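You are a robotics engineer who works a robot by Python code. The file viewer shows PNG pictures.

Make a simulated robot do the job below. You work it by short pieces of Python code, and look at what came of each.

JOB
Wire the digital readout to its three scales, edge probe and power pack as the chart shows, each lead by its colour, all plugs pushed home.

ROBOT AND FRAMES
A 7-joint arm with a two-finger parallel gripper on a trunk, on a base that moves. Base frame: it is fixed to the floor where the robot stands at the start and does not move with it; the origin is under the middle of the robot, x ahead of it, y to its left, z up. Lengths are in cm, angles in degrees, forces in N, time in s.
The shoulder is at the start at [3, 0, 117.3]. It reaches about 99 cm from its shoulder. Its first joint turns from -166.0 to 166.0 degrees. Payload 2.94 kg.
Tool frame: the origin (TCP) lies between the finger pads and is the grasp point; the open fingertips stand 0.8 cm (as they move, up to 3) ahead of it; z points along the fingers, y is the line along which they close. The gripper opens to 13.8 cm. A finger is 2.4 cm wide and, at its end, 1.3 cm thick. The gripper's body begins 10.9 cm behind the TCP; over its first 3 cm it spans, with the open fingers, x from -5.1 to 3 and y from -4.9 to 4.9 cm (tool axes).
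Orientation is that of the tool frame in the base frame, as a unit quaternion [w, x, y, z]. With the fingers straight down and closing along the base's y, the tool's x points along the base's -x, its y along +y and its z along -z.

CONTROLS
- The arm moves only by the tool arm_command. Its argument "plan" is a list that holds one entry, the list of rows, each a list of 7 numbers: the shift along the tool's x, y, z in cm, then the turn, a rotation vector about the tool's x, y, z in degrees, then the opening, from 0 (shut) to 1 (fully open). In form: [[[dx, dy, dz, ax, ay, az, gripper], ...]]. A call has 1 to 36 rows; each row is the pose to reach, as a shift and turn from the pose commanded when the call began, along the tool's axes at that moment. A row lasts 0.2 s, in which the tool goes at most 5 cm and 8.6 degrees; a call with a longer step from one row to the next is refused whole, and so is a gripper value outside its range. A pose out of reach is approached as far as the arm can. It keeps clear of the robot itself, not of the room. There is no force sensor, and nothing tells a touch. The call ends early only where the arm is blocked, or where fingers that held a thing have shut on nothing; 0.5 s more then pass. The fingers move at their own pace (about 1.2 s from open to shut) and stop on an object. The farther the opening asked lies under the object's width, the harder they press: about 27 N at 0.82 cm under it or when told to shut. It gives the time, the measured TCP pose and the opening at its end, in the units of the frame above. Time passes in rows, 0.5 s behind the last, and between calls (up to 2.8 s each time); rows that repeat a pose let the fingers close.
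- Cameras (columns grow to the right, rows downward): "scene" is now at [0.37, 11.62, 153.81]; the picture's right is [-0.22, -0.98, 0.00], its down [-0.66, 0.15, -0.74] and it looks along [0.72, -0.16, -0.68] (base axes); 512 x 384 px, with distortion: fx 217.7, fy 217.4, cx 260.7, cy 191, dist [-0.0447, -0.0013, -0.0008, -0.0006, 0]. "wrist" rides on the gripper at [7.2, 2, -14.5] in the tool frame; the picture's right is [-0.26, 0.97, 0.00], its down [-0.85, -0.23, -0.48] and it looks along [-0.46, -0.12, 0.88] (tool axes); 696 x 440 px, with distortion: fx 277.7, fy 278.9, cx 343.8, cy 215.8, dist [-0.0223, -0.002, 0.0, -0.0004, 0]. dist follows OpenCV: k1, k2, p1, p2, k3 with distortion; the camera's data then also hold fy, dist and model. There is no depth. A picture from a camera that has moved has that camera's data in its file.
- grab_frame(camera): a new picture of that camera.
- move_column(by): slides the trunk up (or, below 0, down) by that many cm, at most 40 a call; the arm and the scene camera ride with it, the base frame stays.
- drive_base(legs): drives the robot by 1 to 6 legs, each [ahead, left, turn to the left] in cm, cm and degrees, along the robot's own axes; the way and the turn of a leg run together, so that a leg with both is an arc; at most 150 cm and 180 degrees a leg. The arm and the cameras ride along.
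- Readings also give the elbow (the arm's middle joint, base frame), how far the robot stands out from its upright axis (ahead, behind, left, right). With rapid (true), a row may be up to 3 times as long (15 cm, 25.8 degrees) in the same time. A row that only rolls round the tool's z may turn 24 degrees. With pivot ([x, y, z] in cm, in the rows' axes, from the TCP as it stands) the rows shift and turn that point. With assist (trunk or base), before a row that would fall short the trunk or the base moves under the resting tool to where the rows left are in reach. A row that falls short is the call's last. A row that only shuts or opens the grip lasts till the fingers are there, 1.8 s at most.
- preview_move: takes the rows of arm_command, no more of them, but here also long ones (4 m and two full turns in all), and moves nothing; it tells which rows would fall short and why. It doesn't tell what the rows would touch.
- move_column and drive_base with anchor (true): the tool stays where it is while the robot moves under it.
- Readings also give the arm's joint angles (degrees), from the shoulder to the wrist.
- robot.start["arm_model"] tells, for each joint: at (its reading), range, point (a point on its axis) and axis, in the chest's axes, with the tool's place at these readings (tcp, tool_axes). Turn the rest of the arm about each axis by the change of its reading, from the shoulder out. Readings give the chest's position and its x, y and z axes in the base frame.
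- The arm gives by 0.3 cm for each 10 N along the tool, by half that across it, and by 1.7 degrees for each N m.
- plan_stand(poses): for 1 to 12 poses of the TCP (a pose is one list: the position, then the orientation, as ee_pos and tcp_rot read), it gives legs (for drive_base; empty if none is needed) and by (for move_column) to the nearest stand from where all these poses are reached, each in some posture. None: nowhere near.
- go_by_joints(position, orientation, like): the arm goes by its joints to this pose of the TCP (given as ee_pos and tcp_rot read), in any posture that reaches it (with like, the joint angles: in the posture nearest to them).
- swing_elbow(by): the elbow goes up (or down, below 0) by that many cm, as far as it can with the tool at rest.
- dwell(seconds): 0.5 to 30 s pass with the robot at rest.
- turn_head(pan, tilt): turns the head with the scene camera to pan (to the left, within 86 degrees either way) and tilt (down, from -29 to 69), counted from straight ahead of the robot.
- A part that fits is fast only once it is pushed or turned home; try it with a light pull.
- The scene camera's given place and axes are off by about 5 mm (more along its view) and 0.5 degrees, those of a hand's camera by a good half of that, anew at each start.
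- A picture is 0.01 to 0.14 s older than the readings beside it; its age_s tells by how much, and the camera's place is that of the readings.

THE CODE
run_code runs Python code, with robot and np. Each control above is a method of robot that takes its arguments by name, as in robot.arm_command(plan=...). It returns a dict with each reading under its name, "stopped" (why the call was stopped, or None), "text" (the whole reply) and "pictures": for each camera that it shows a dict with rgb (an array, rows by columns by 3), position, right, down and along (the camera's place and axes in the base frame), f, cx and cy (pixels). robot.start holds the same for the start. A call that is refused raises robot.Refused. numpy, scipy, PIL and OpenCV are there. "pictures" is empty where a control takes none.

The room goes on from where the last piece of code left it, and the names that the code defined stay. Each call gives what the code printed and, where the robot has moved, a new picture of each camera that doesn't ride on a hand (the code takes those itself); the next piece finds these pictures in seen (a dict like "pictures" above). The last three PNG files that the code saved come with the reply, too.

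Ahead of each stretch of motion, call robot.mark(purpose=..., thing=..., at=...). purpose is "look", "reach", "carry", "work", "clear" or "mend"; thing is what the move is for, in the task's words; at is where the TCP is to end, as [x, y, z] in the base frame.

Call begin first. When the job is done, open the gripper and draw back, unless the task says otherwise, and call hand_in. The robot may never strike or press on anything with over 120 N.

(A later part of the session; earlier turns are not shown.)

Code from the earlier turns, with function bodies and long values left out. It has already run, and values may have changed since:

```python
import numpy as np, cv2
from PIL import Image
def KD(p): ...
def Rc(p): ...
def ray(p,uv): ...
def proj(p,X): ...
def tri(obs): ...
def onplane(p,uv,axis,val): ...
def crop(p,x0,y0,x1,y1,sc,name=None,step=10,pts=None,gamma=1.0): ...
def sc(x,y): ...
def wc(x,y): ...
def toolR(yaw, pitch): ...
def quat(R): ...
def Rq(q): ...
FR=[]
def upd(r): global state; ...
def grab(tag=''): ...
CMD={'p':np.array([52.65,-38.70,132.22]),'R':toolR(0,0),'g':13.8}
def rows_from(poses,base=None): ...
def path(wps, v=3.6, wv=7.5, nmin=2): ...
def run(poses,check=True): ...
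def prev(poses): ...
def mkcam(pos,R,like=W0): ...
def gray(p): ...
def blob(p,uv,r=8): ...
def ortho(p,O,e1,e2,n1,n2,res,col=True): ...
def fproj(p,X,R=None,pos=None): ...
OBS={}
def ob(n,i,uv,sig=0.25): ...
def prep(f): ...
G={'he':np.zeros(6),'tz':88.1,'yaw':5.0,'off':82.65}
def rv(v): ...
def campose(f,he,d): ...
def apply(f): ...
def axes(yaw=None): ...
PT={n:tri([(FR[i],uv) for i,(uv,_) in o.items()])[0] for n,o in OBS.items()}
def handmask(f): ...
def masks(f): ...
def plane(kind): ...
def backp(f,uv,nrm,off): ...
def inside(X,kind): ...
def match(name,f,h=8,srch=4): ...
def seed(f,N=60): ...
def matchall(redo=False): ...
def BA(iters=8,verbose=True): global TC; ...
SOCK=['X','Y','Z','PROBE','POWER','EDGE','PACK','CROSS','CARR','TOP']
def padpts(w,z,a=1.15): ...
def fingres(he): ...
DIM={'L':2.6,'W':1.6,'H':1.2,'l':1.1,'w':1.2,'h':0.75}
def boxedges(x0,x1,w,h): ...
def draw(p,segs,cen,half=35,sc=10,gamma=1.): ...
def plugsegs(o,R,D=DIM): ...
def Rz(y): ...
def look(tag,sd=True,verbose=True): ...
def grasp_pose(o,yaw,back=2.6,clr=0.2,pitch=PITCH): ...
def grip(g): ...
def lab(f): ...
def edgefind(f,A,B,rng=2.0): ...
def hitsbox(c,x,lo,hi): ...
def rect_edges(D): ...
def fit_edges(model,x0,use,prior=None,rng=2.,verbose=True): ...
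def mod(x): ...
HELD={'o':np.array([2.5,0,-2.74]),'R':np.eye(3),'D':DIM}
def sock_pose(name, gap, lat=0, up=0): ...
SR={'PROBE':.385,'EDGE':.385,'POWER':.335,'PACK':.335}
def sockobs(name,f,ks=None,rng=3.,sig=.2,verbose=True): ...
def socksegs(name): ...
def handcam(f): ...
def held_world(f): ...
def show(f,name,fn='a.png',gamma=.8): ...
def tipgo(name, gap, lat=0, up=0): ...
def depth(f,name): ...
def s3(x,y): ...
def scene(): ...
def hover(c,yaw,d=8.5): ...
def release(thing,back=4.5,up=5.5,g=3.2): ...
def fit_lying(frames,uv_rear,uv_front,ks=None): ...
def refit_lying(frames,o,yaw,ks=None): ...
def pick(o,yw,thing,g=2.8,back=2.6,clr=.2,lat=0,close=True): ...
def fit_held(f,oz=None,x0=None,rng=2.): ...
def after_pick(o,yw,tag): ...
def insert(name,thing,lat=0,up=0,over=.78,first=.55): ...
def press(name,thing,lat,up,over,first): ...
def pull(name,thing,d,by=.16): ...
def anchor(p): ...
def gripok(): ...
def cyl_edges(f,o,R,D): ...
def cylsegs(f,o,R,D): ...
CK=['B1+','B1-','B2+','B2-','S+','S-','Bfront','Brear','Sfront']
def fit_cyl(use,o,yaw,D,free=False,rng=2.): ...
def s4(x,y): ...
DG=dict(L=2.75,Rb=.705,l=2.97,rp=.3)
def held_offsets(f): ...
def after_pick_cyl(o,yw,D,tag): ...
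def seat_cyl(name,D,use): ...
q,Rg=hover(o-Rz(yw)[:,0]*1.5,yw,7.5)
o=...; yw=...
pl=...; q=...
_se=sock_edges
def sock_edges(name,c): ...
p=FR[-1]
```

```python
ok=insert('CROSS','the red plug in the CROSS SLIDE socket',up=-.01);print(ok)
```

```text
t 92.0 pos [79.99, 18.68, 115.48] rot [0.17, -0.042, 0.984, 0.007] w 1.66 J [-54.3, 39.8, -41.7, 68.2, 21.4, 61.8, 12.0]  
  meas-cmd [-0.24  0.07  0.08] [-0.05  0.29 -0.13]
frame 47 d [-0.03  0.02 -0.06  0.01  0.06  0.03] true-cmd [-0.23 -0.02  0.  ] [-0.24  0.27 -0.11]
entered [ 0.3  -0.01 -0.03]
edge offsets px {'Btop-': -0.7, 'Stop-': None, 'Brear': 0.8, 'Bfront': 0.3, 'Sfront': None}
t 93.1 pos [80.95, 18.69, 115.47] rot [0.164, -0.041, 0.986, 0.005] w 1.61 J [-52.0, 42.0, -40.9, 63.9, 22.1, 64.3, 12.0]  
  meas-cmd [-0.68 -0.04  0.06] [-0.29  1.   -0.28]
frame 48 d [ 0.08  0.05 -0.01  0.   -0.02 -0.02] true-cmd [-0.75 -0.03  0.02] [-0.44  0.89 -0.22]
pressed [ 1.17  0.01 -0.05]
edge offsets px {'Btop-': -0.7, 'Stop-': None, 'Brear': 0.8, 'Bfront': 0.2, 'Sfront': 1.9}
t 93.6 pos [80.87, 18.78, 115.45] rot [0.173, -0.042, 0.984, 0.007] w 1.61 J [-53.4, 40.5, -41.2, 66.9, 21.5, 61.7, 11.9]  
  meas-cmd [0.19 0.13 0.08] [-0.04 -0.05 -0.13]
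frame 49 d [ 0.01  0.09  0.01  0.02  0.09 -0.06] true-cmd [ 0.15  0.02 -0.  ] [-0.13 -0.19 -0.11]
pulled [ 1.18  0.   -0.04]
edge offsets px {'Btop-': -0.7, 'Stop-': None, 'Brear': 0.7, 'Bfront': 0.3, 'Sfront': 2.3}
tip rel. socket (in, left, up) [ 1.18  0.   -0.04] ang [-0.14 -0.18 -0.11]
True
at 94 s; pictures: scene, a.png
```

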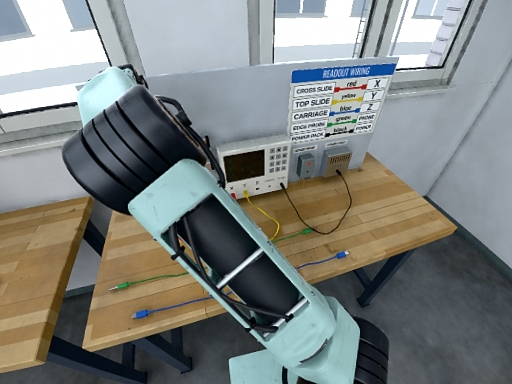

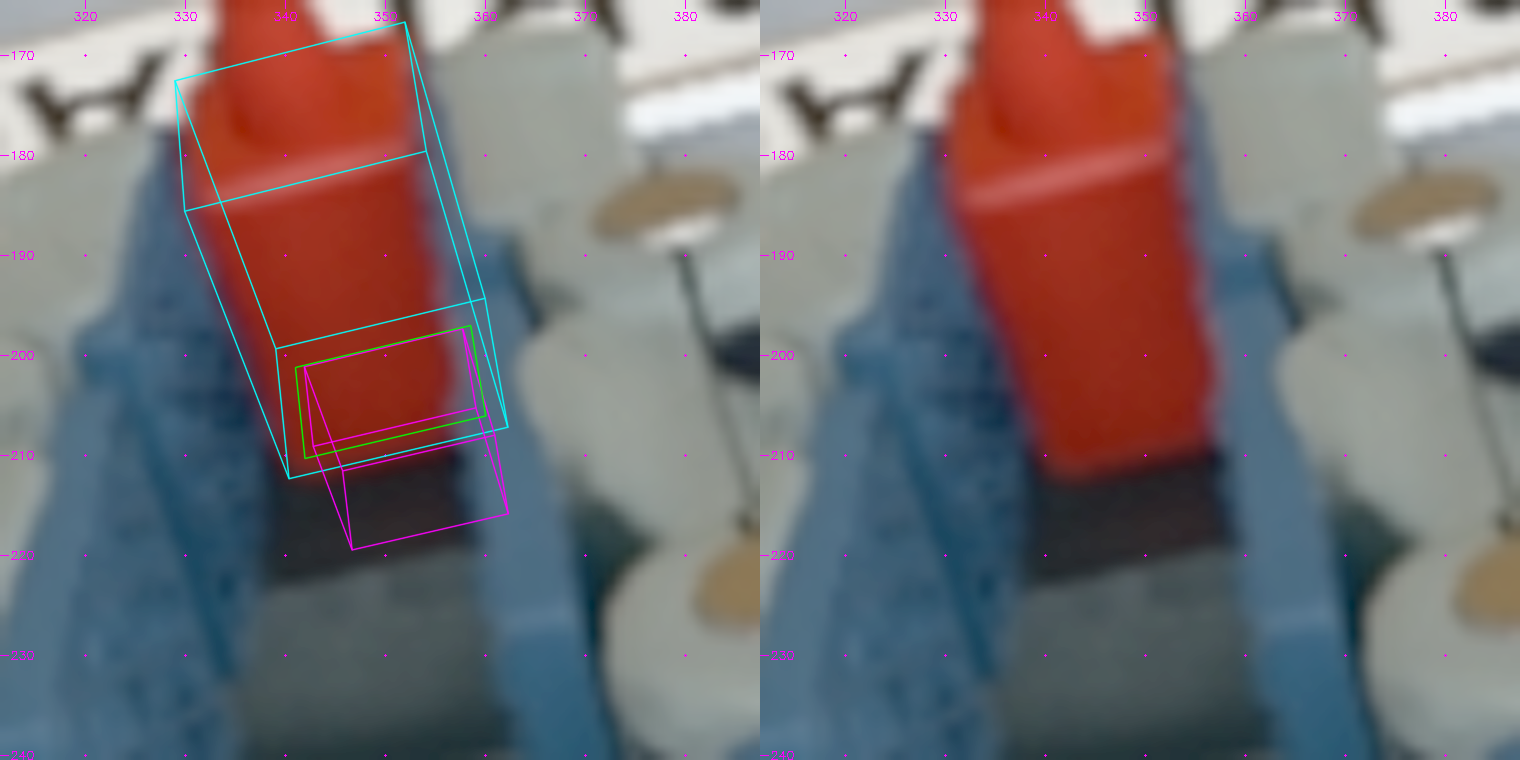

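```python
r=release('red plug in CROSS SLIDE',up=4.5)
p=look('CROSS released');a=draw(p,plugsegs(PT['CROSS'],Rz(G['yaw'])),PT['CROSS'],gamma=.8)
z=G['tz']+DG['Rb']
aa=onplane(FR[30],wc(1049,168),2,z);b=onplane(FR[30],wc(1045,238),2,z)
o,R_,_,yw=fit_cyl([(FR[30],CK),(FR[44],CK[:4]+['Bfront','Brear'])],b,np.degrees(np.arctan2(*(b-aa)[[1,0]])),DG)
anchor(p)
q,Rg=hover(o-Rz(yw)[:,0]*1.5,yw,7.5)
robot.mark(purpose='reach',thing='green lead, first plug',at=grasp_pose(o,yw)[0].tolist())
pl=path([([63,26,113.5],toolR(50,20),2.8),(q,Rg,2.8)],v=4)
if 'every row' in prev(pl):
    r=run(pl);p=look('greenL hover')
    o,R_,_,yw=fit_cyl([(p,CK[:6]+['Bfront'])],o,yw,DG)
    crop(p,0,0,696,440,2,'w.png',step=50)
    Image.fromarray(np.hstack([a,draw(p,cylsegs(p,o,R_,DG),o)])).save('a.png')
```

```text
t 95.6 pos [76.12, 18.38, 119.84] rot [0.175, -0.044, 0.984, 0.007] w 3.2 J [-60.1, 32.0, -43.7, 73.4, 16.6, 63.2, 14.7]  
  meas-cmd [-0.08  0.12 -0.03] [-0.07 -0.27  0.09]
BA 587 pts; med err 0.46 he [-0.03 -0.06 -0.09  0.4  -0.03 -0.23] tz 87.97 yaw 5.01 off 82.69 sd [0.01 0.01 0.03 0.02 0.02 0.02 0.03 0.04 0.02] nobs [62, 40, 42, 40, 78]
frame 50 d [0.03 0.17 0.02 0.04 0.02 0.05] true-cmd [-0.07  0.01 -0.01] [ 0.01 -0.35 -0.04]
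fit [55.582, 36.912, 96.399, -0.0, 0.0, 2.75, 0.705, 2.97, 0.3] sd [0.01 0.01 0.41 0.   0.   0.   0.   0.   0.  ] 
  [(30, (30, 'B1+'), -0.15), (30, (30, 'B1-'), -0.05), (30, (30, 'B2+'), 0.07), (30, (30, 'B2-'), 0.06), (30, (30, 'S+'), -0.22), (30, (30, 'Bfront'), -0.06), (30, (30, 'Brear'), 0.07), (30, (30, 'Sfront'), 1.32), (44, (44, 'B1+'), 0.06), (44, (44, 'B1-'), -0.04), (44, (44, 'B2+'), 0.15), (44, (44, 'B2-'), 0.05), (44, (44, 'Bfront'), -0.28), (44, (44, 'Brear'), -0.11)]
14 every row is in reach
t 99.0 pos [56.03, 33.15, 95.67] rot [-0.115, 0.734, -0.656, -0.13] w 2.9 J [-49.3, 36.4, -5.8, 100.2, 34.0, 35.5, -78.0]  
  meas-cmd [-0.    0.28 -0.05] [-0.01  0.1   0.04]
BA 597 pts; med err 0.46 he [-0.03 -0.06 -0.1   0.4  -0.02 -0.23] tz 87.97 yaw 5.01 off 82.69 sd [0.01 0.01 0.03 0.02 0.02 0.02 0.03 0.04 0.02] nobs [40, 42, 40, 78, 47]
frame 51 d [ 0.03 -0.12 -0.03 -0.03 -0.01  0.06] true-cmd [ 0.07  0.2  -0.01] [ 0.04 -0.15 -0.08]
fit [55.573, 36.988, 95.185, 0.0, 0.0, 2.75, 0.705, 2.97, 0.3] sd [0.01 0.03 0.46 0.   0.   0.   0.   0.   0.  ] 
  [(51, (51, 'B1+'), -0.01), (51, (51, 'B1-'), -0.31), (51, (51, 'B2+'), 0.39), (51, (51, 'B2-'), 0.09), (51, (51, 'S+'), -0.11), (51, (51, 'Bfront'), -0.0)]
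at 99 s; pictures: scene, w.png, a.png
```

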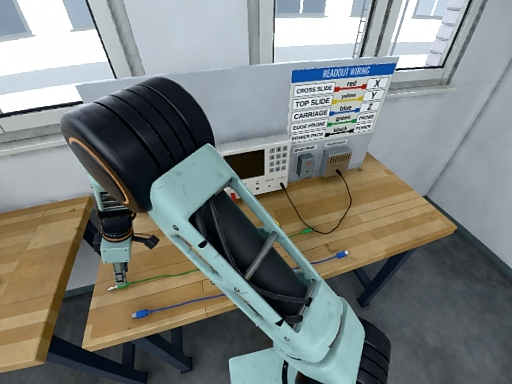

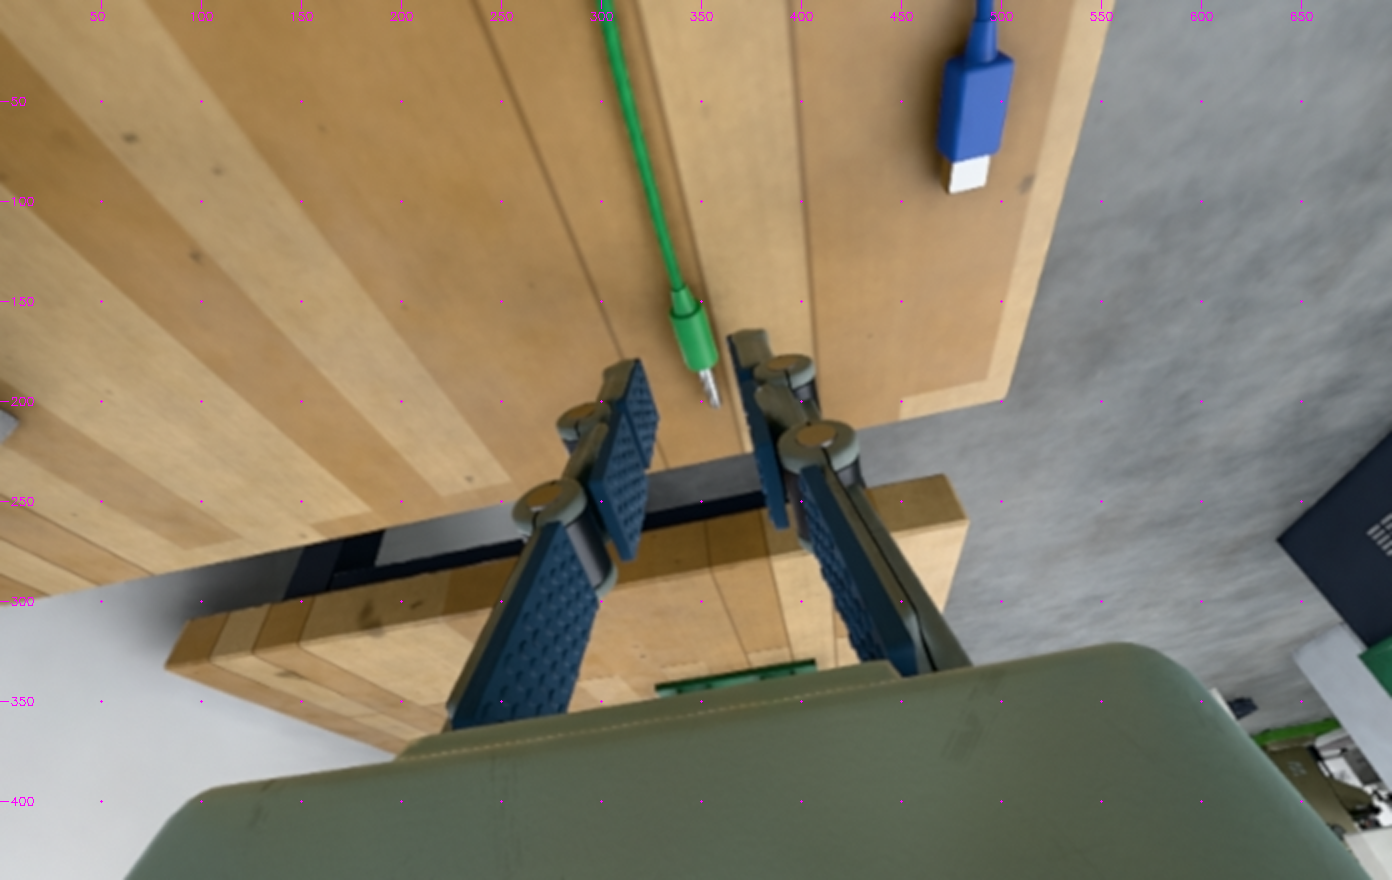

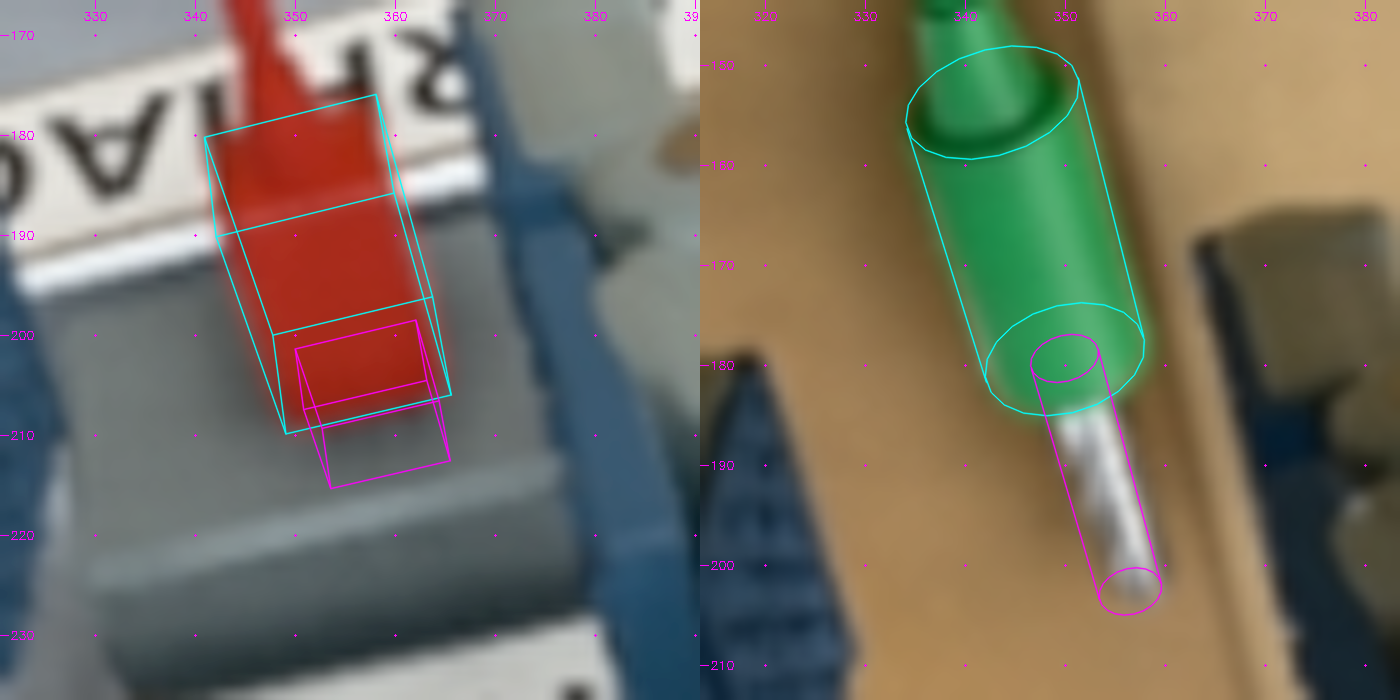

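```python
fit_cyl([(FR[30],CK),(FR[44],CK[:4]+['Bfront','Brear']),(FR[51],CK)],o,yw,DG,True)
yw=96.2
r=pick(o,yw,'green lead, first plug',g=2.6,back=2.62,clr=.12)
p=after_pick_cyl(o,yw,DG,'greenL held')
crop(FR[50],0,0,696,440,2,'w.png',step=50);
```

```text
fit [55.552, 36.972, 96.24, -0.001, -1.32, 2.72, 0.711, 2.808, 0.251] sd [0.02 0.03 0.55 0.03 0.85 0.04 0.01 0.06 0.03] 
  [(30, (30, 'B1+'), -0.09), (30, (30, 'B1-'), 0.04), (30, (30, 'B2+'), -0.1), (30, (30, 'B2-'), 0.03), (30, (30, 'S+'), 0.03), (30, (30, 'Bfront'), 0.19), (30, (30, 'Brear'), 0.24), (30, (30, 'Sfront'), 0.14), (44, (44, 'B1+'), -0.09), (44, (44, 'B1-'), -0.07), (44, (44, 'B2+'), 0.0), (44, (44, 'B2-'), 0.02), (44, (44, 'Bfront'), -0.11), (44, (44, 'Brear'), -0.08), (51, (51, 'B1+'), 0.1), (51, (51, 'B1-'), -0.08), (51, (51, 'B2+'), 0.2), (51, (51, 'B2-'), 0.02), (51, (51, 'S+'), -0.15), (51, (51, 'Bfront'), -0.11), (51, (51, 'Brear'), -0.18), (51, (51, 'Sfront'), -0.17)]
t 101.1 pos [55.77, 34.41, 91.23] rot [-0.115, 0.734, -0.657, -0.128] w 1.4 J [-49.5, 42.0, -4.7, 98.9, 37.1, 31.4, -80.6]  
  meas-cmd [-0.09  0.03 -0.09] [-0.18 -0.06  0.13]
BA 624 pts; med err 0.46 he [-0.03 -0.06 -0.09  0.4  -0.03 -0.23] tz 87.97 yaw 5.01 off 82.69 sd [0.01 0.01 0.03 0.02 0.02 0.02 0.03 0.04 0.02] nobs [42, 40, 78, 69, 60]
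frame 52 d [-0.02  0.02 -0.01  0.07 -0.01 -0.05] true-cmd [ 0.05 -0.12 -0.03] [-0.   -0.1   0.05]
from bench pose [ 2.75  0.03 -2.61]
edge offsets px {'B1-': -0.7, 'B2-': -0.9, 'S-': -1.2, 'S+': 1.4, 'Brear': -0.2, 'Bfront': 0.1, 'Sfront': 0.8}
at 101 s; pictures: scene, a.png, w.png
```

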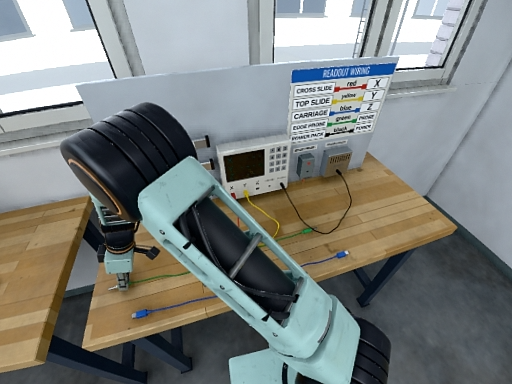

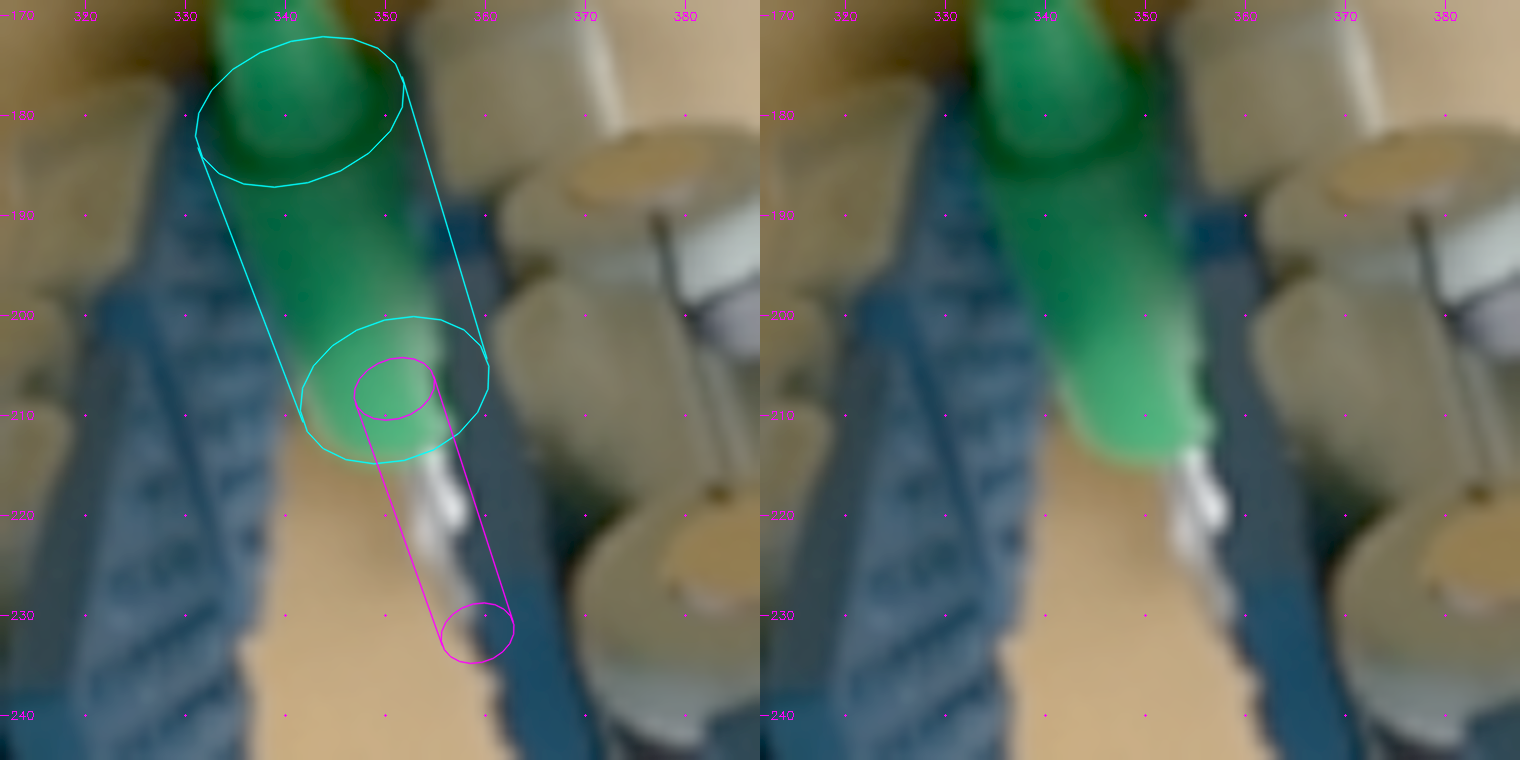

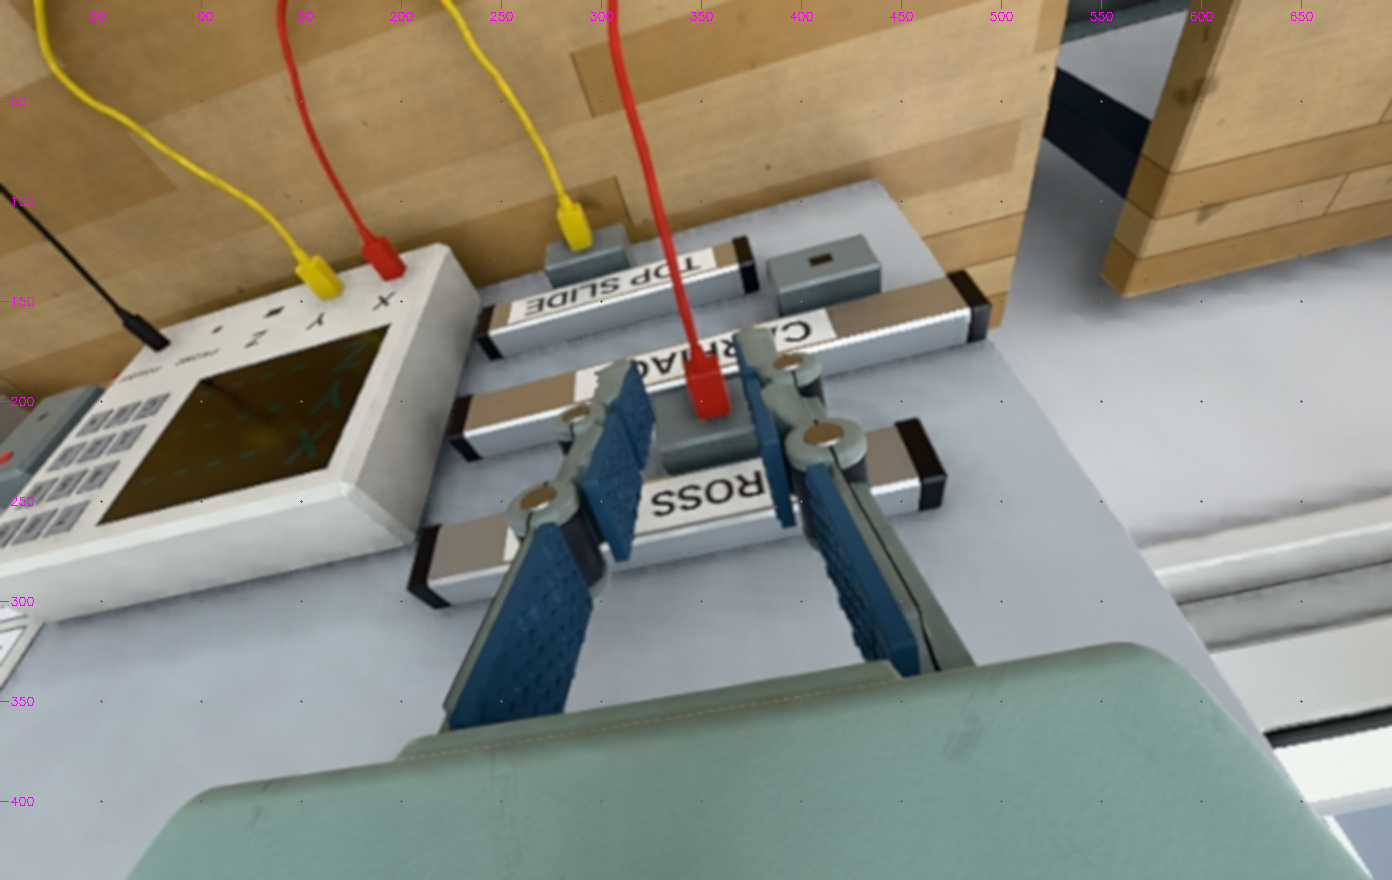

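```python
HELD['o'][:]=[2.73,.06,-2.61];DG['l']=2.95
held_offsets(FR[-1])
anchor(FR[-1]);q,Rs=sock_pose('PROBE',1.0,0)
robot.mark(purpose='carry',thing='green plug to the readout PROBE socket',at=q.tolist())
c=CMD['p']
pl=path([(c+[.6,-.3,4.5],toolR(88,20),None),([62,25,103],toolR(20,20),None),([65,6,105],toolR(-15,20),None),([74,-14.5,101.5],toolR(0,20),None),(q,Rs,None)])
if 'every row' in prev(pl):
    r=run(pl); p=look('PROBE pre')
    crop(p,0,0,696,440,2,'w.png',step=50);held_offsets(p);show(p,'PROBE',gamma=.7)
```

```text
edge offsets px {'B1-': -0.1, 'B2-': -0.3, 'S-': -0.7, 'S+': 1.9, 'Brear': None, 'Bfront': 0.3, 'Sfront': 1.0}
27 every row is in reach
t 107.0 pos [77.77, -18.22, 96.6] rot [0.172, -0.044, 0.984, 0.007] w 1.4 J [-15.4, 35.9, -31.0, 106.0, 47.5, 30.3, -51.9]  
  meas-cmd [-0.15  0.27 -0.19] [-0.09  0.15  0.1 ]
BA 645 pts; med err 0.46 he [-0.03 -0.06 -0.09  0.4  -0.02 -0.22] tz 87.97 yaw 5.01 off 82.69 sd [0.01 0.01 0.03 0.02 0.02 0.02 0.03 0.04 0.02] nobs [41, 79, 69, 60, 123]
frame 53 d [ 0.03 -0.   -0.09  0.09  0.01 -0.04] true-cmd [-0.16  0.1  -0.13] [-0.1   0.04 -0.01]
edge offsets px {'B1-': -0.2, 'B2-': -0.3, 'S-': None, 'S+': None, 'Brear': 0.2, 'Bfront': 0.0, 'Sfront': 1.0}
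tip rel. socket (in, left, up) [-1.15  0.11 -0.14] ang [-0.1   0.05 -0.01]
at 107 s; pictures: scene, w.png, a.png
```

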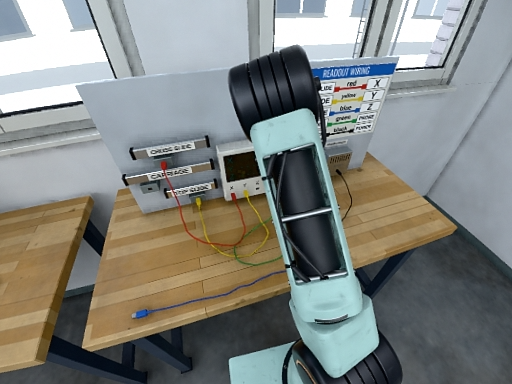

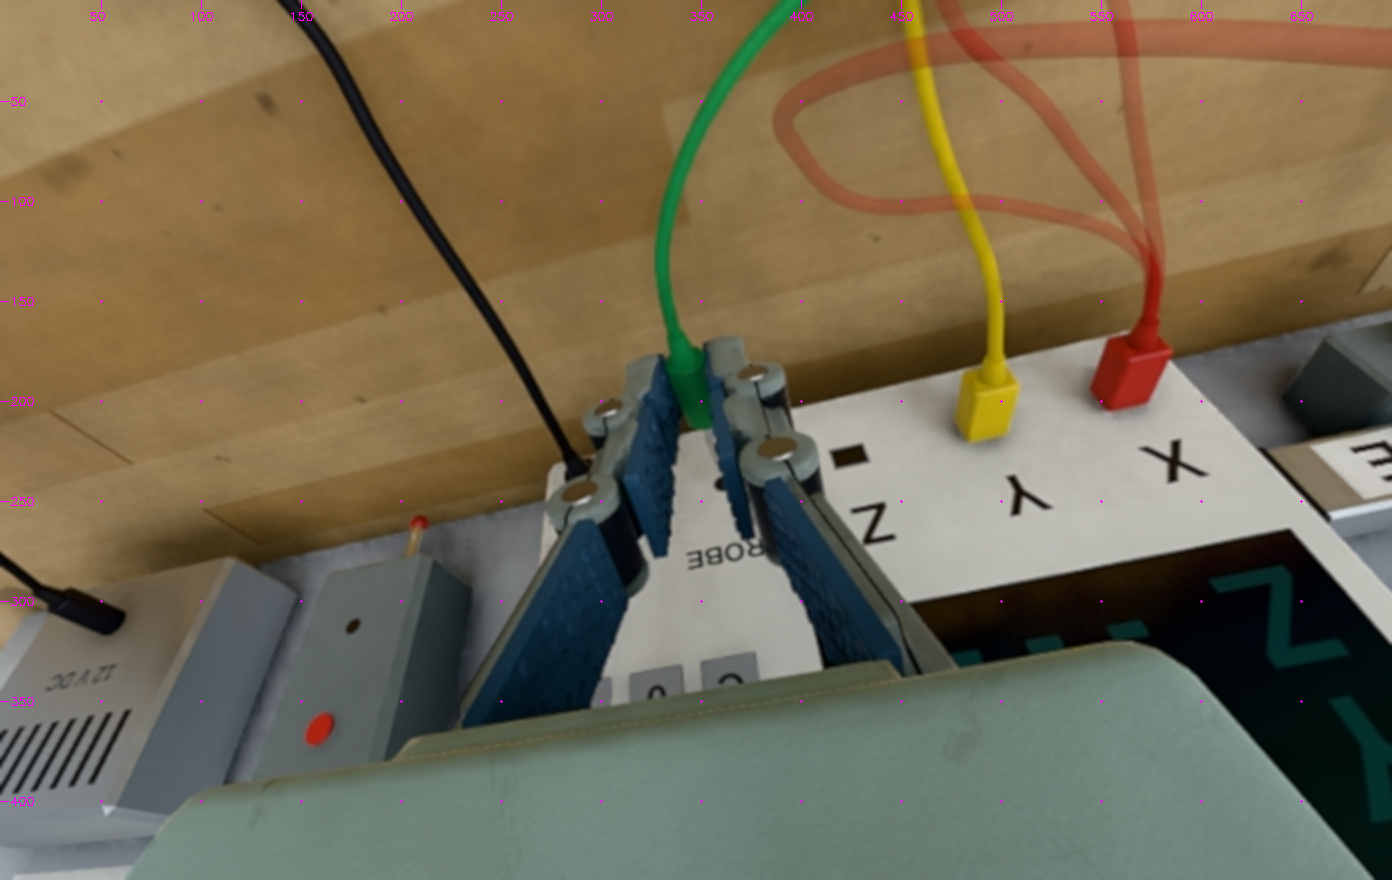

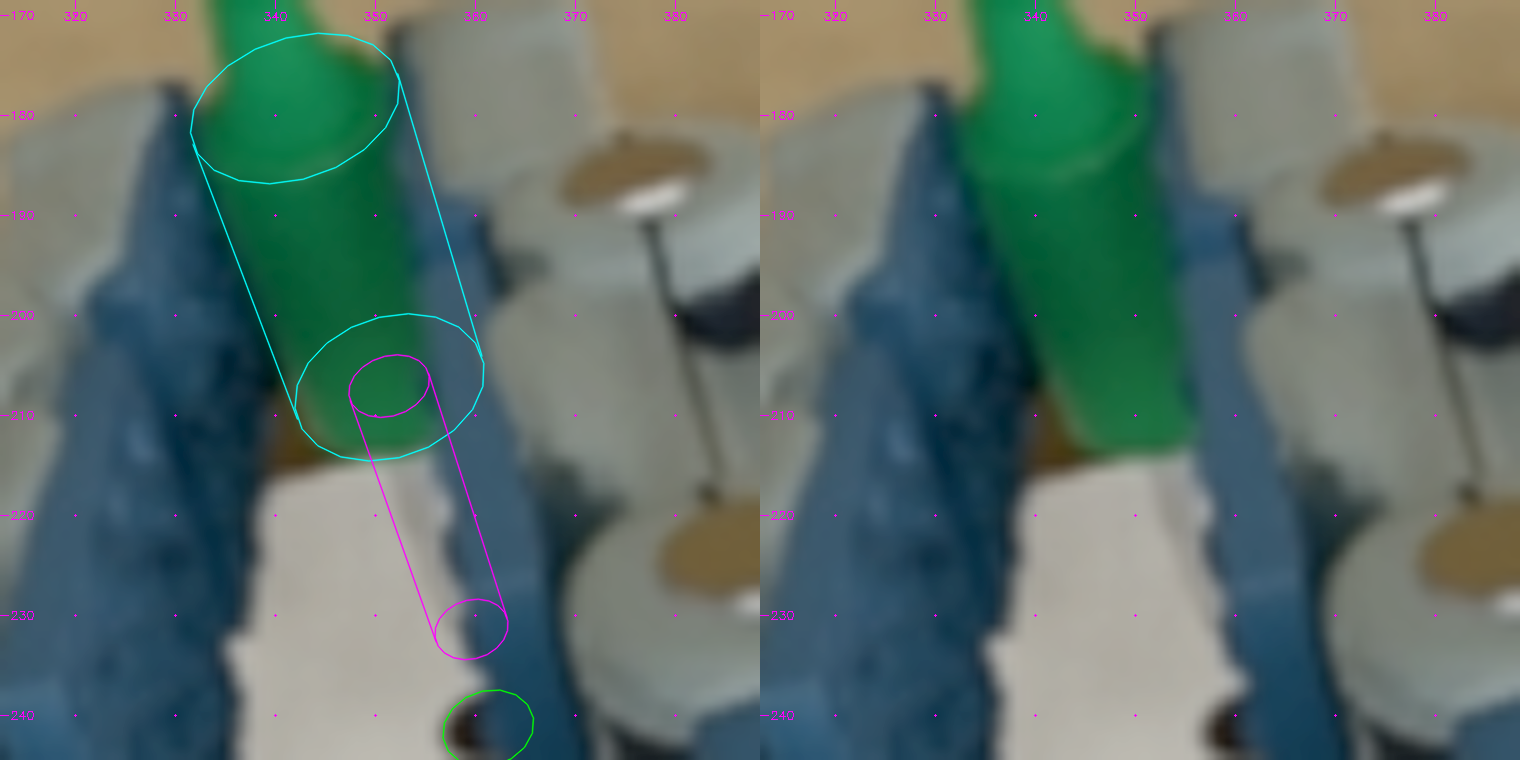

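```python
p=look('PROBE pre2')
def seat_rect(name,frames,ks=('Btop+','Btop-','Bfront','Brear')):
    n_,l_,u_=axes()
    def mod(x): return {k:PT[name]+n_*x[0]+l_*x[1]+u_*x[2]+v@Rz(G['yaw']).T for k,v in rect_edges(DIM).items()}
    print(name,end=' ');return fit_edges(mod,[0,0,0],[(f,list(ks)) for f in frames],[.5,.05,.02])
for f in(FR[32],p):
    for n in 'XY': seat_rect(n,[f],('Btop+','Bfront'))
for n in('Z','EDGE'): sockobs(n,p,verbose=False)
BA(3,False);print(depth(p,'PROBE'));held_offsets(p)
Image.fromarray(np.hstack([draw(p,plugsegs(PT[n],Rz(G['yaw'])),PT[n]-[1,0,0]) for n in 'XY'])).save('a.png')
crop(p,0,0,696,440,2,'w.png',step=50)
S=scene();crop(S,120,135,320,295,6,'s.png',step=20);
```

```text
BA 653 pts; med err 0.46 he [-0.03 -0.05 -0.1   0.4  -0.03 -0.23] tz 87.98 yaw 5.01 off 82.69 sd [0.01 0.01 0.03 0.02 0.02 0.02 0.03 0.04 0.02] nobs [80, 69, 60, 131, 130]
frame 54 d [-0.07  0.08 -0.06 -0.01  0.    0.01] true-cmd [-0.12  0.09 -0.19] [-0.09  0.09 -0.01]
X fit [-0.054, -0.042, -0.008] sd [0.04 0.04 0.02] 
  [(32, 'Btop+', -0.08), (32, 'Bfront', 0.0)]
Y fit [-0.034, -0.09, -0.008] sd [0.04 0.03 0.02] 
  [(32, 'Btop+', -0.09), (32, 'Bfront', 0.0)]
X fit [-0.076, -0.145, -0.009] sd [0.05 0.04 0.02] 
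  [(54, 'Btop+', -0.11), (54, 'Bfront', 0.0)]
Y fit [-0.045, -0.078, -0.005] sd [0.04 0.03 0.02] 
  [(54, 'Btop+', -0.09), (54, 'Bfront', 0.0)]
[-1.11  0.1  -0.2 ]
edge offsets px {'B1-': -0.3, 'B2-': -0.3, 'S-': None, 'S+': None, 'Brear': 0.3, 'Bfront': 0.0, 'Sfront': 1.1}
at 108 s; pictures: a.png, w.png, s.png
```

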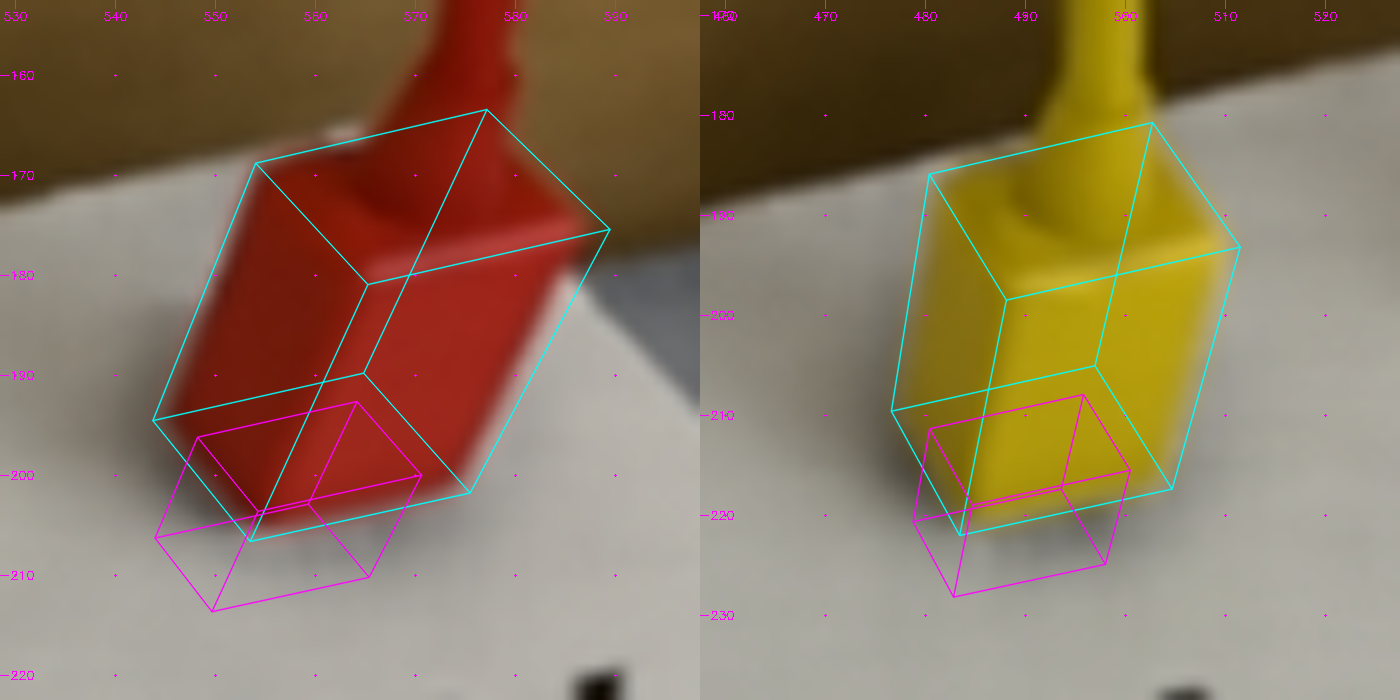

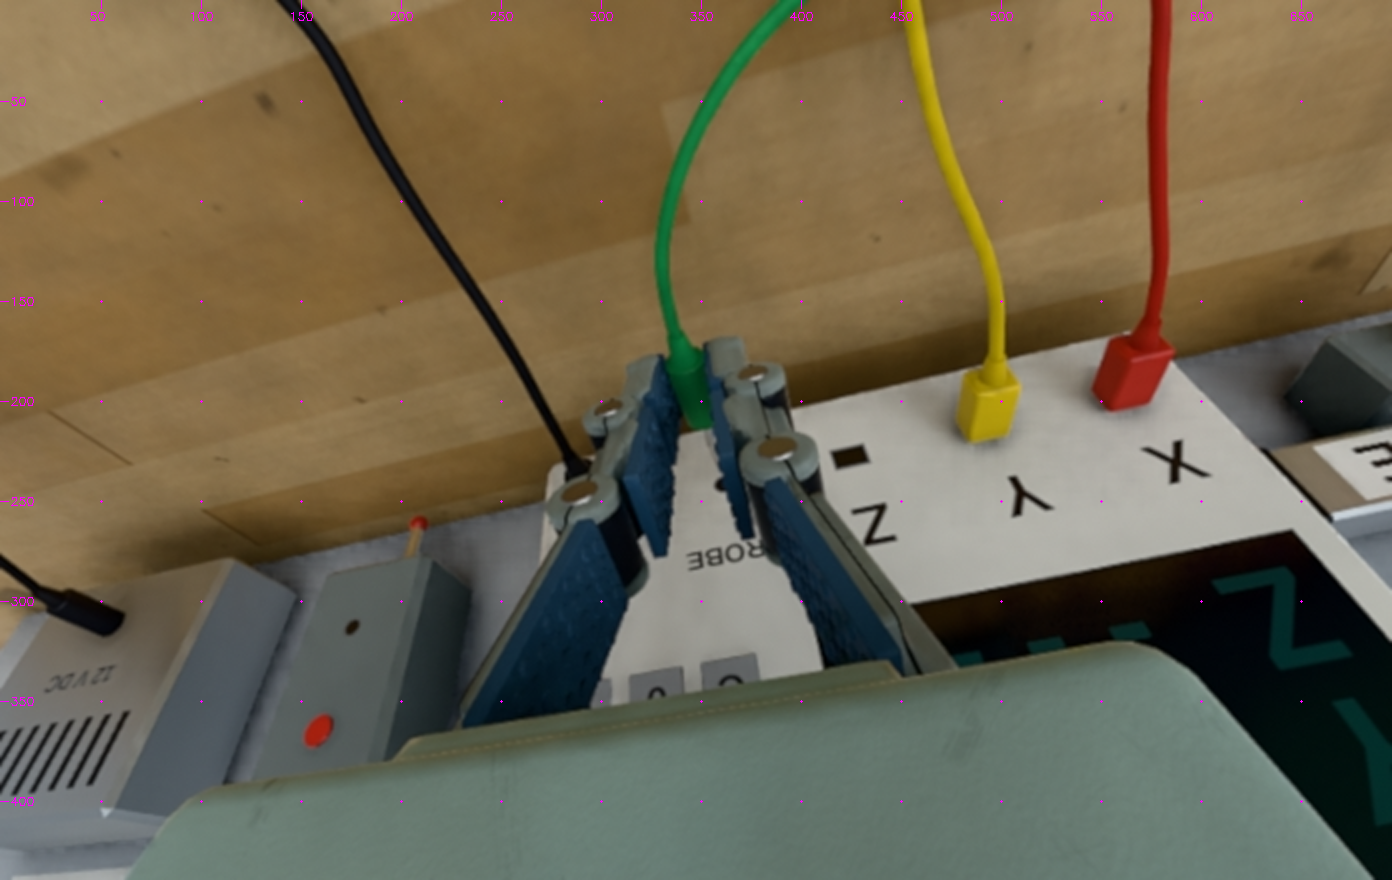

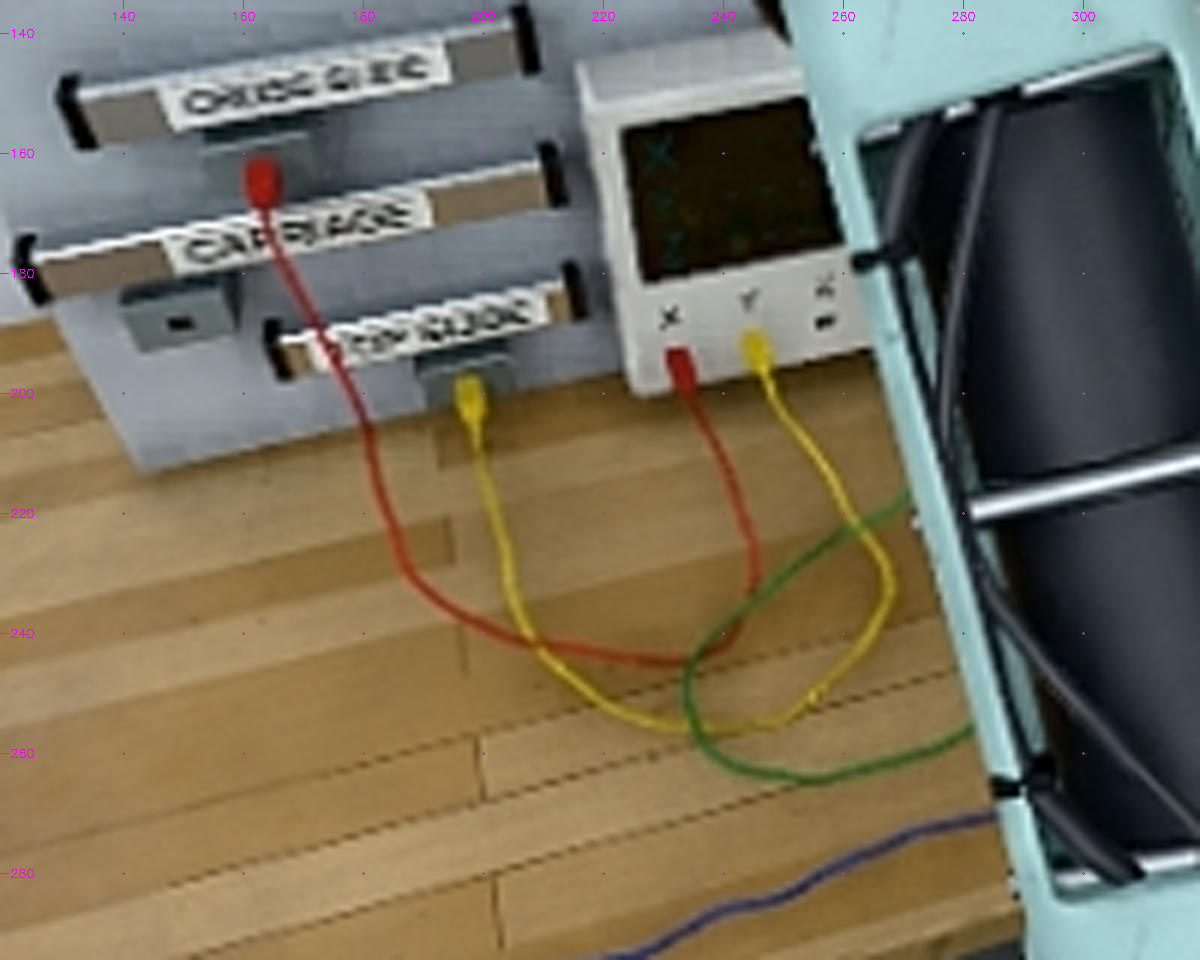

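```python
ok=insert('PROBE','the green plug in the PROBE socket',up=-.01,over=.75,first=.7);print(ok)
```

```text
t 109.5 pos [79.7, -18.23, 96.85] rot [0.169, -0.042, 0.985, 0.008] w 1.4 J [-15.5, 38.2, -31.7, 101.6, 46.3, 32.7, -49.2]  
  meas-cmd [0.08 0.11 0.07] [ 0.04  0.52 -0.11]
frame 55 d [-0.02 -0.05 -0.07  0.11  0.01 -0.08] true-cmd [ 0.08 -0.06  0.05] [-0.14  0.31 -0.08]
entered [ 0.76 -0.08  0.01]
edge offsets px {'B1-': -0.1, 'B2-': 0.9, 'S-': 0.7, 'S+': None, 'Brear': 0.5, 'Bfront': -0.1, 'Sfront': 1.0}
t 111.2 pos [81.97, -18.14, 96.88] rot [0.163, -0.044, 0.986, 0.01] w 1.4 J [-16.0, 42.2, -33.4, 95.3, 46.0, 36.9, -46.6]  
  meas-cmd [-0.64 -0.06  0.1 ] [0.2  1.22 0.16]
frame 56 d [-0.05  0.04  0.03 -0.04 -0.04  0.  ] true-cmd [-0.65 -0.1   0.04] [0.07 1.14 0.02]
pressed [ 2.99 -0.03 -0.08]
edge offsets px {'B1-': -0.2, 'B2-': -0.2, 'S-': None, 'S+': None, 'Brear': 0.3, 'Bfront': 0.2, 'Sfront': None}
t 112.4 pos [81.92, -18.14, 96.84] rot [0.171, -0.044, 0.984, 0.008] w 1.4 J [-15.6, 41.2, -32.6, 96.9, 46.9, 35.0, -48.1]  
  meas-cmd [0.18 0.05 0.13] [0.02 0.27 0.12]
frame 57 d [ 0.01  0.09  0.03 -0.04  0.05 -0.  ] true-cmd [0.17 0.   0.07] [-0.    0.17  0.09]
pulled [ 2.98 -0.04 -0.03]
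edge offsets px {'B1-': -0.3, 'B2-': -0.2, 'S-': None, 'S+': None, 'Brear': 0.4, 'Bfront': 0.1, 'Sfront': None}
tip rel. socket (in, left, up) [ 2.98 -0.04 -0.03] ang [0.01 0.17 0.09]
True
at 112 s; pictures: scene, a.png
```

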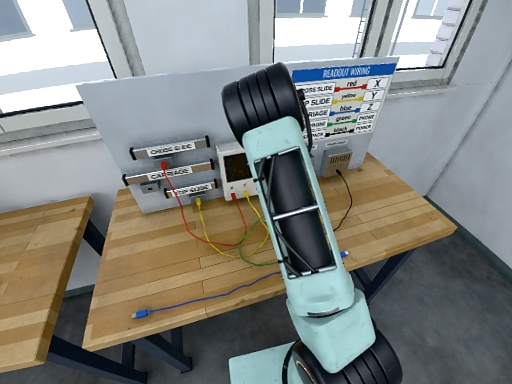

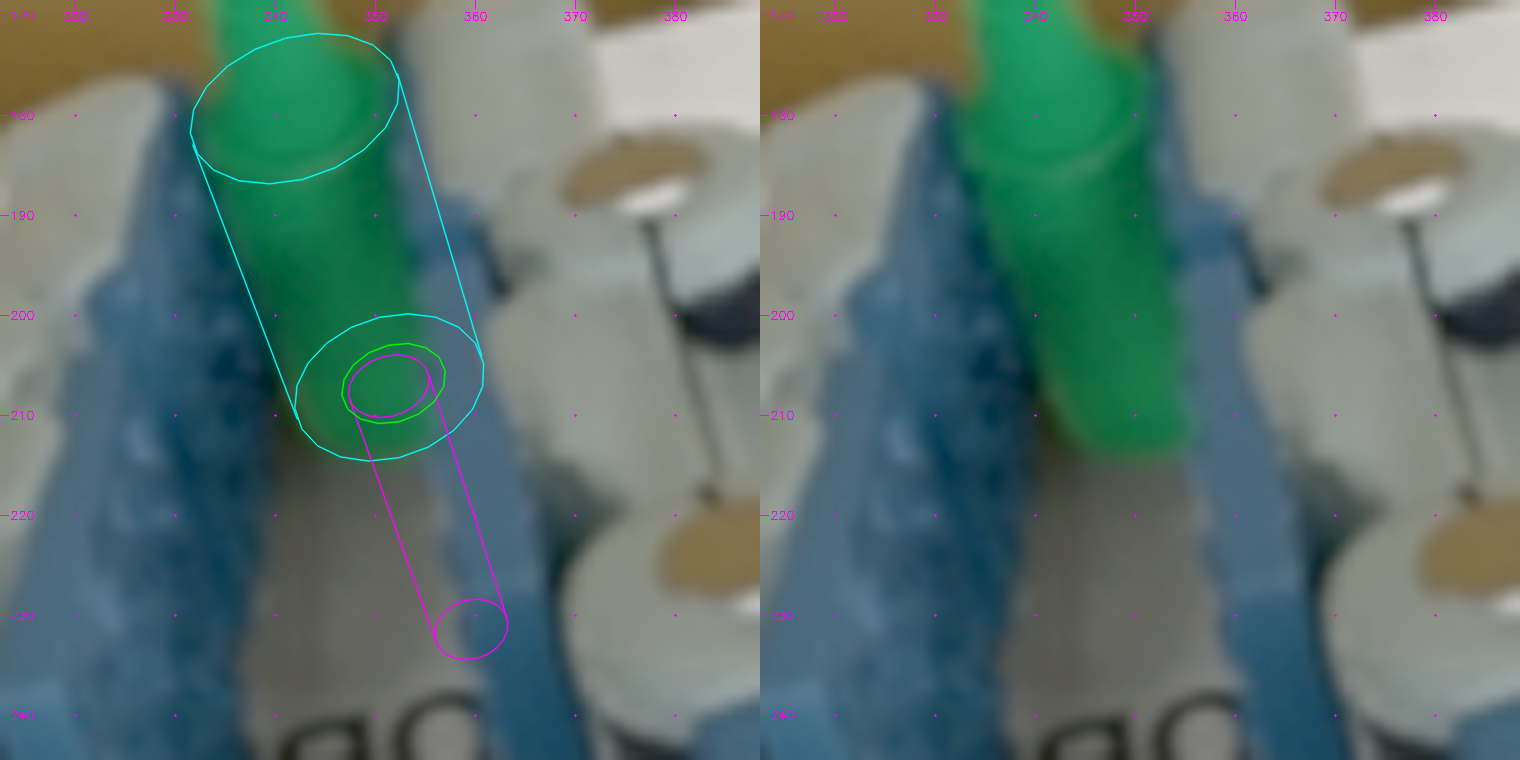

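```python
r=release('green plug in PROBE',g=2.9,back=7,up=6.5)
p=look('PROBE released');Image.fromarray(draw(p,cylsegs(p,PT['PROBE'],Rz(G['yaw']),DG),PT['PROBE'],gamma=.8)).save('a.png')
for n in('EDGE',): sockobs(n,p,verbose=False)
crop(p,0,0,696,440,2,'w.png',step=50);seat_cyl('PROBE',DG,[(p,CK[:4]+['Bfront'])]);
```

```text
t 114.7 pos [74.84, -18.81, 103.35] rot [0.172, -0.044, 0.984, 0.009] w 2.9 J [-22.1, 26.8, -39.8, 109.4, 40.5, 36.2, -47.4]  
  meas-cmd [ 0.07 -0.01  0.14] [0.13 0.16 0.14]
BA 675 pts; med err 0.46 he [-0.03 -0.05 -0.1   0.4  -0.02 -0.23] tz 87.98 yaw 5.01 off 82.69 sd [0.01 0.01 0.03 0.02 0.02 0.02 0.03 0.04 0.02] nobs [137, 129, 104, 97, 193]
frame 58 d [-0.03  0.04 -0.02 -0.01  0.1  -0.03] true-cmd [ 0.1  -0.12  0.13] [ 0.06 -0.    0.13]
fit [-0.012, -0.015, -0.002] sd [0.04 0.03 0.02] 
  [(58, (58, 'B1+'), -0.6), (58, (58, 'B1-'), 0.4), (58, (58, 'B2+'), -0.5), (58, (58, 'B2-'), 0.4), (58, (58, 'Bfront'), 0.0)]
at 115 s; pictures: scene, a.png, w.png
```

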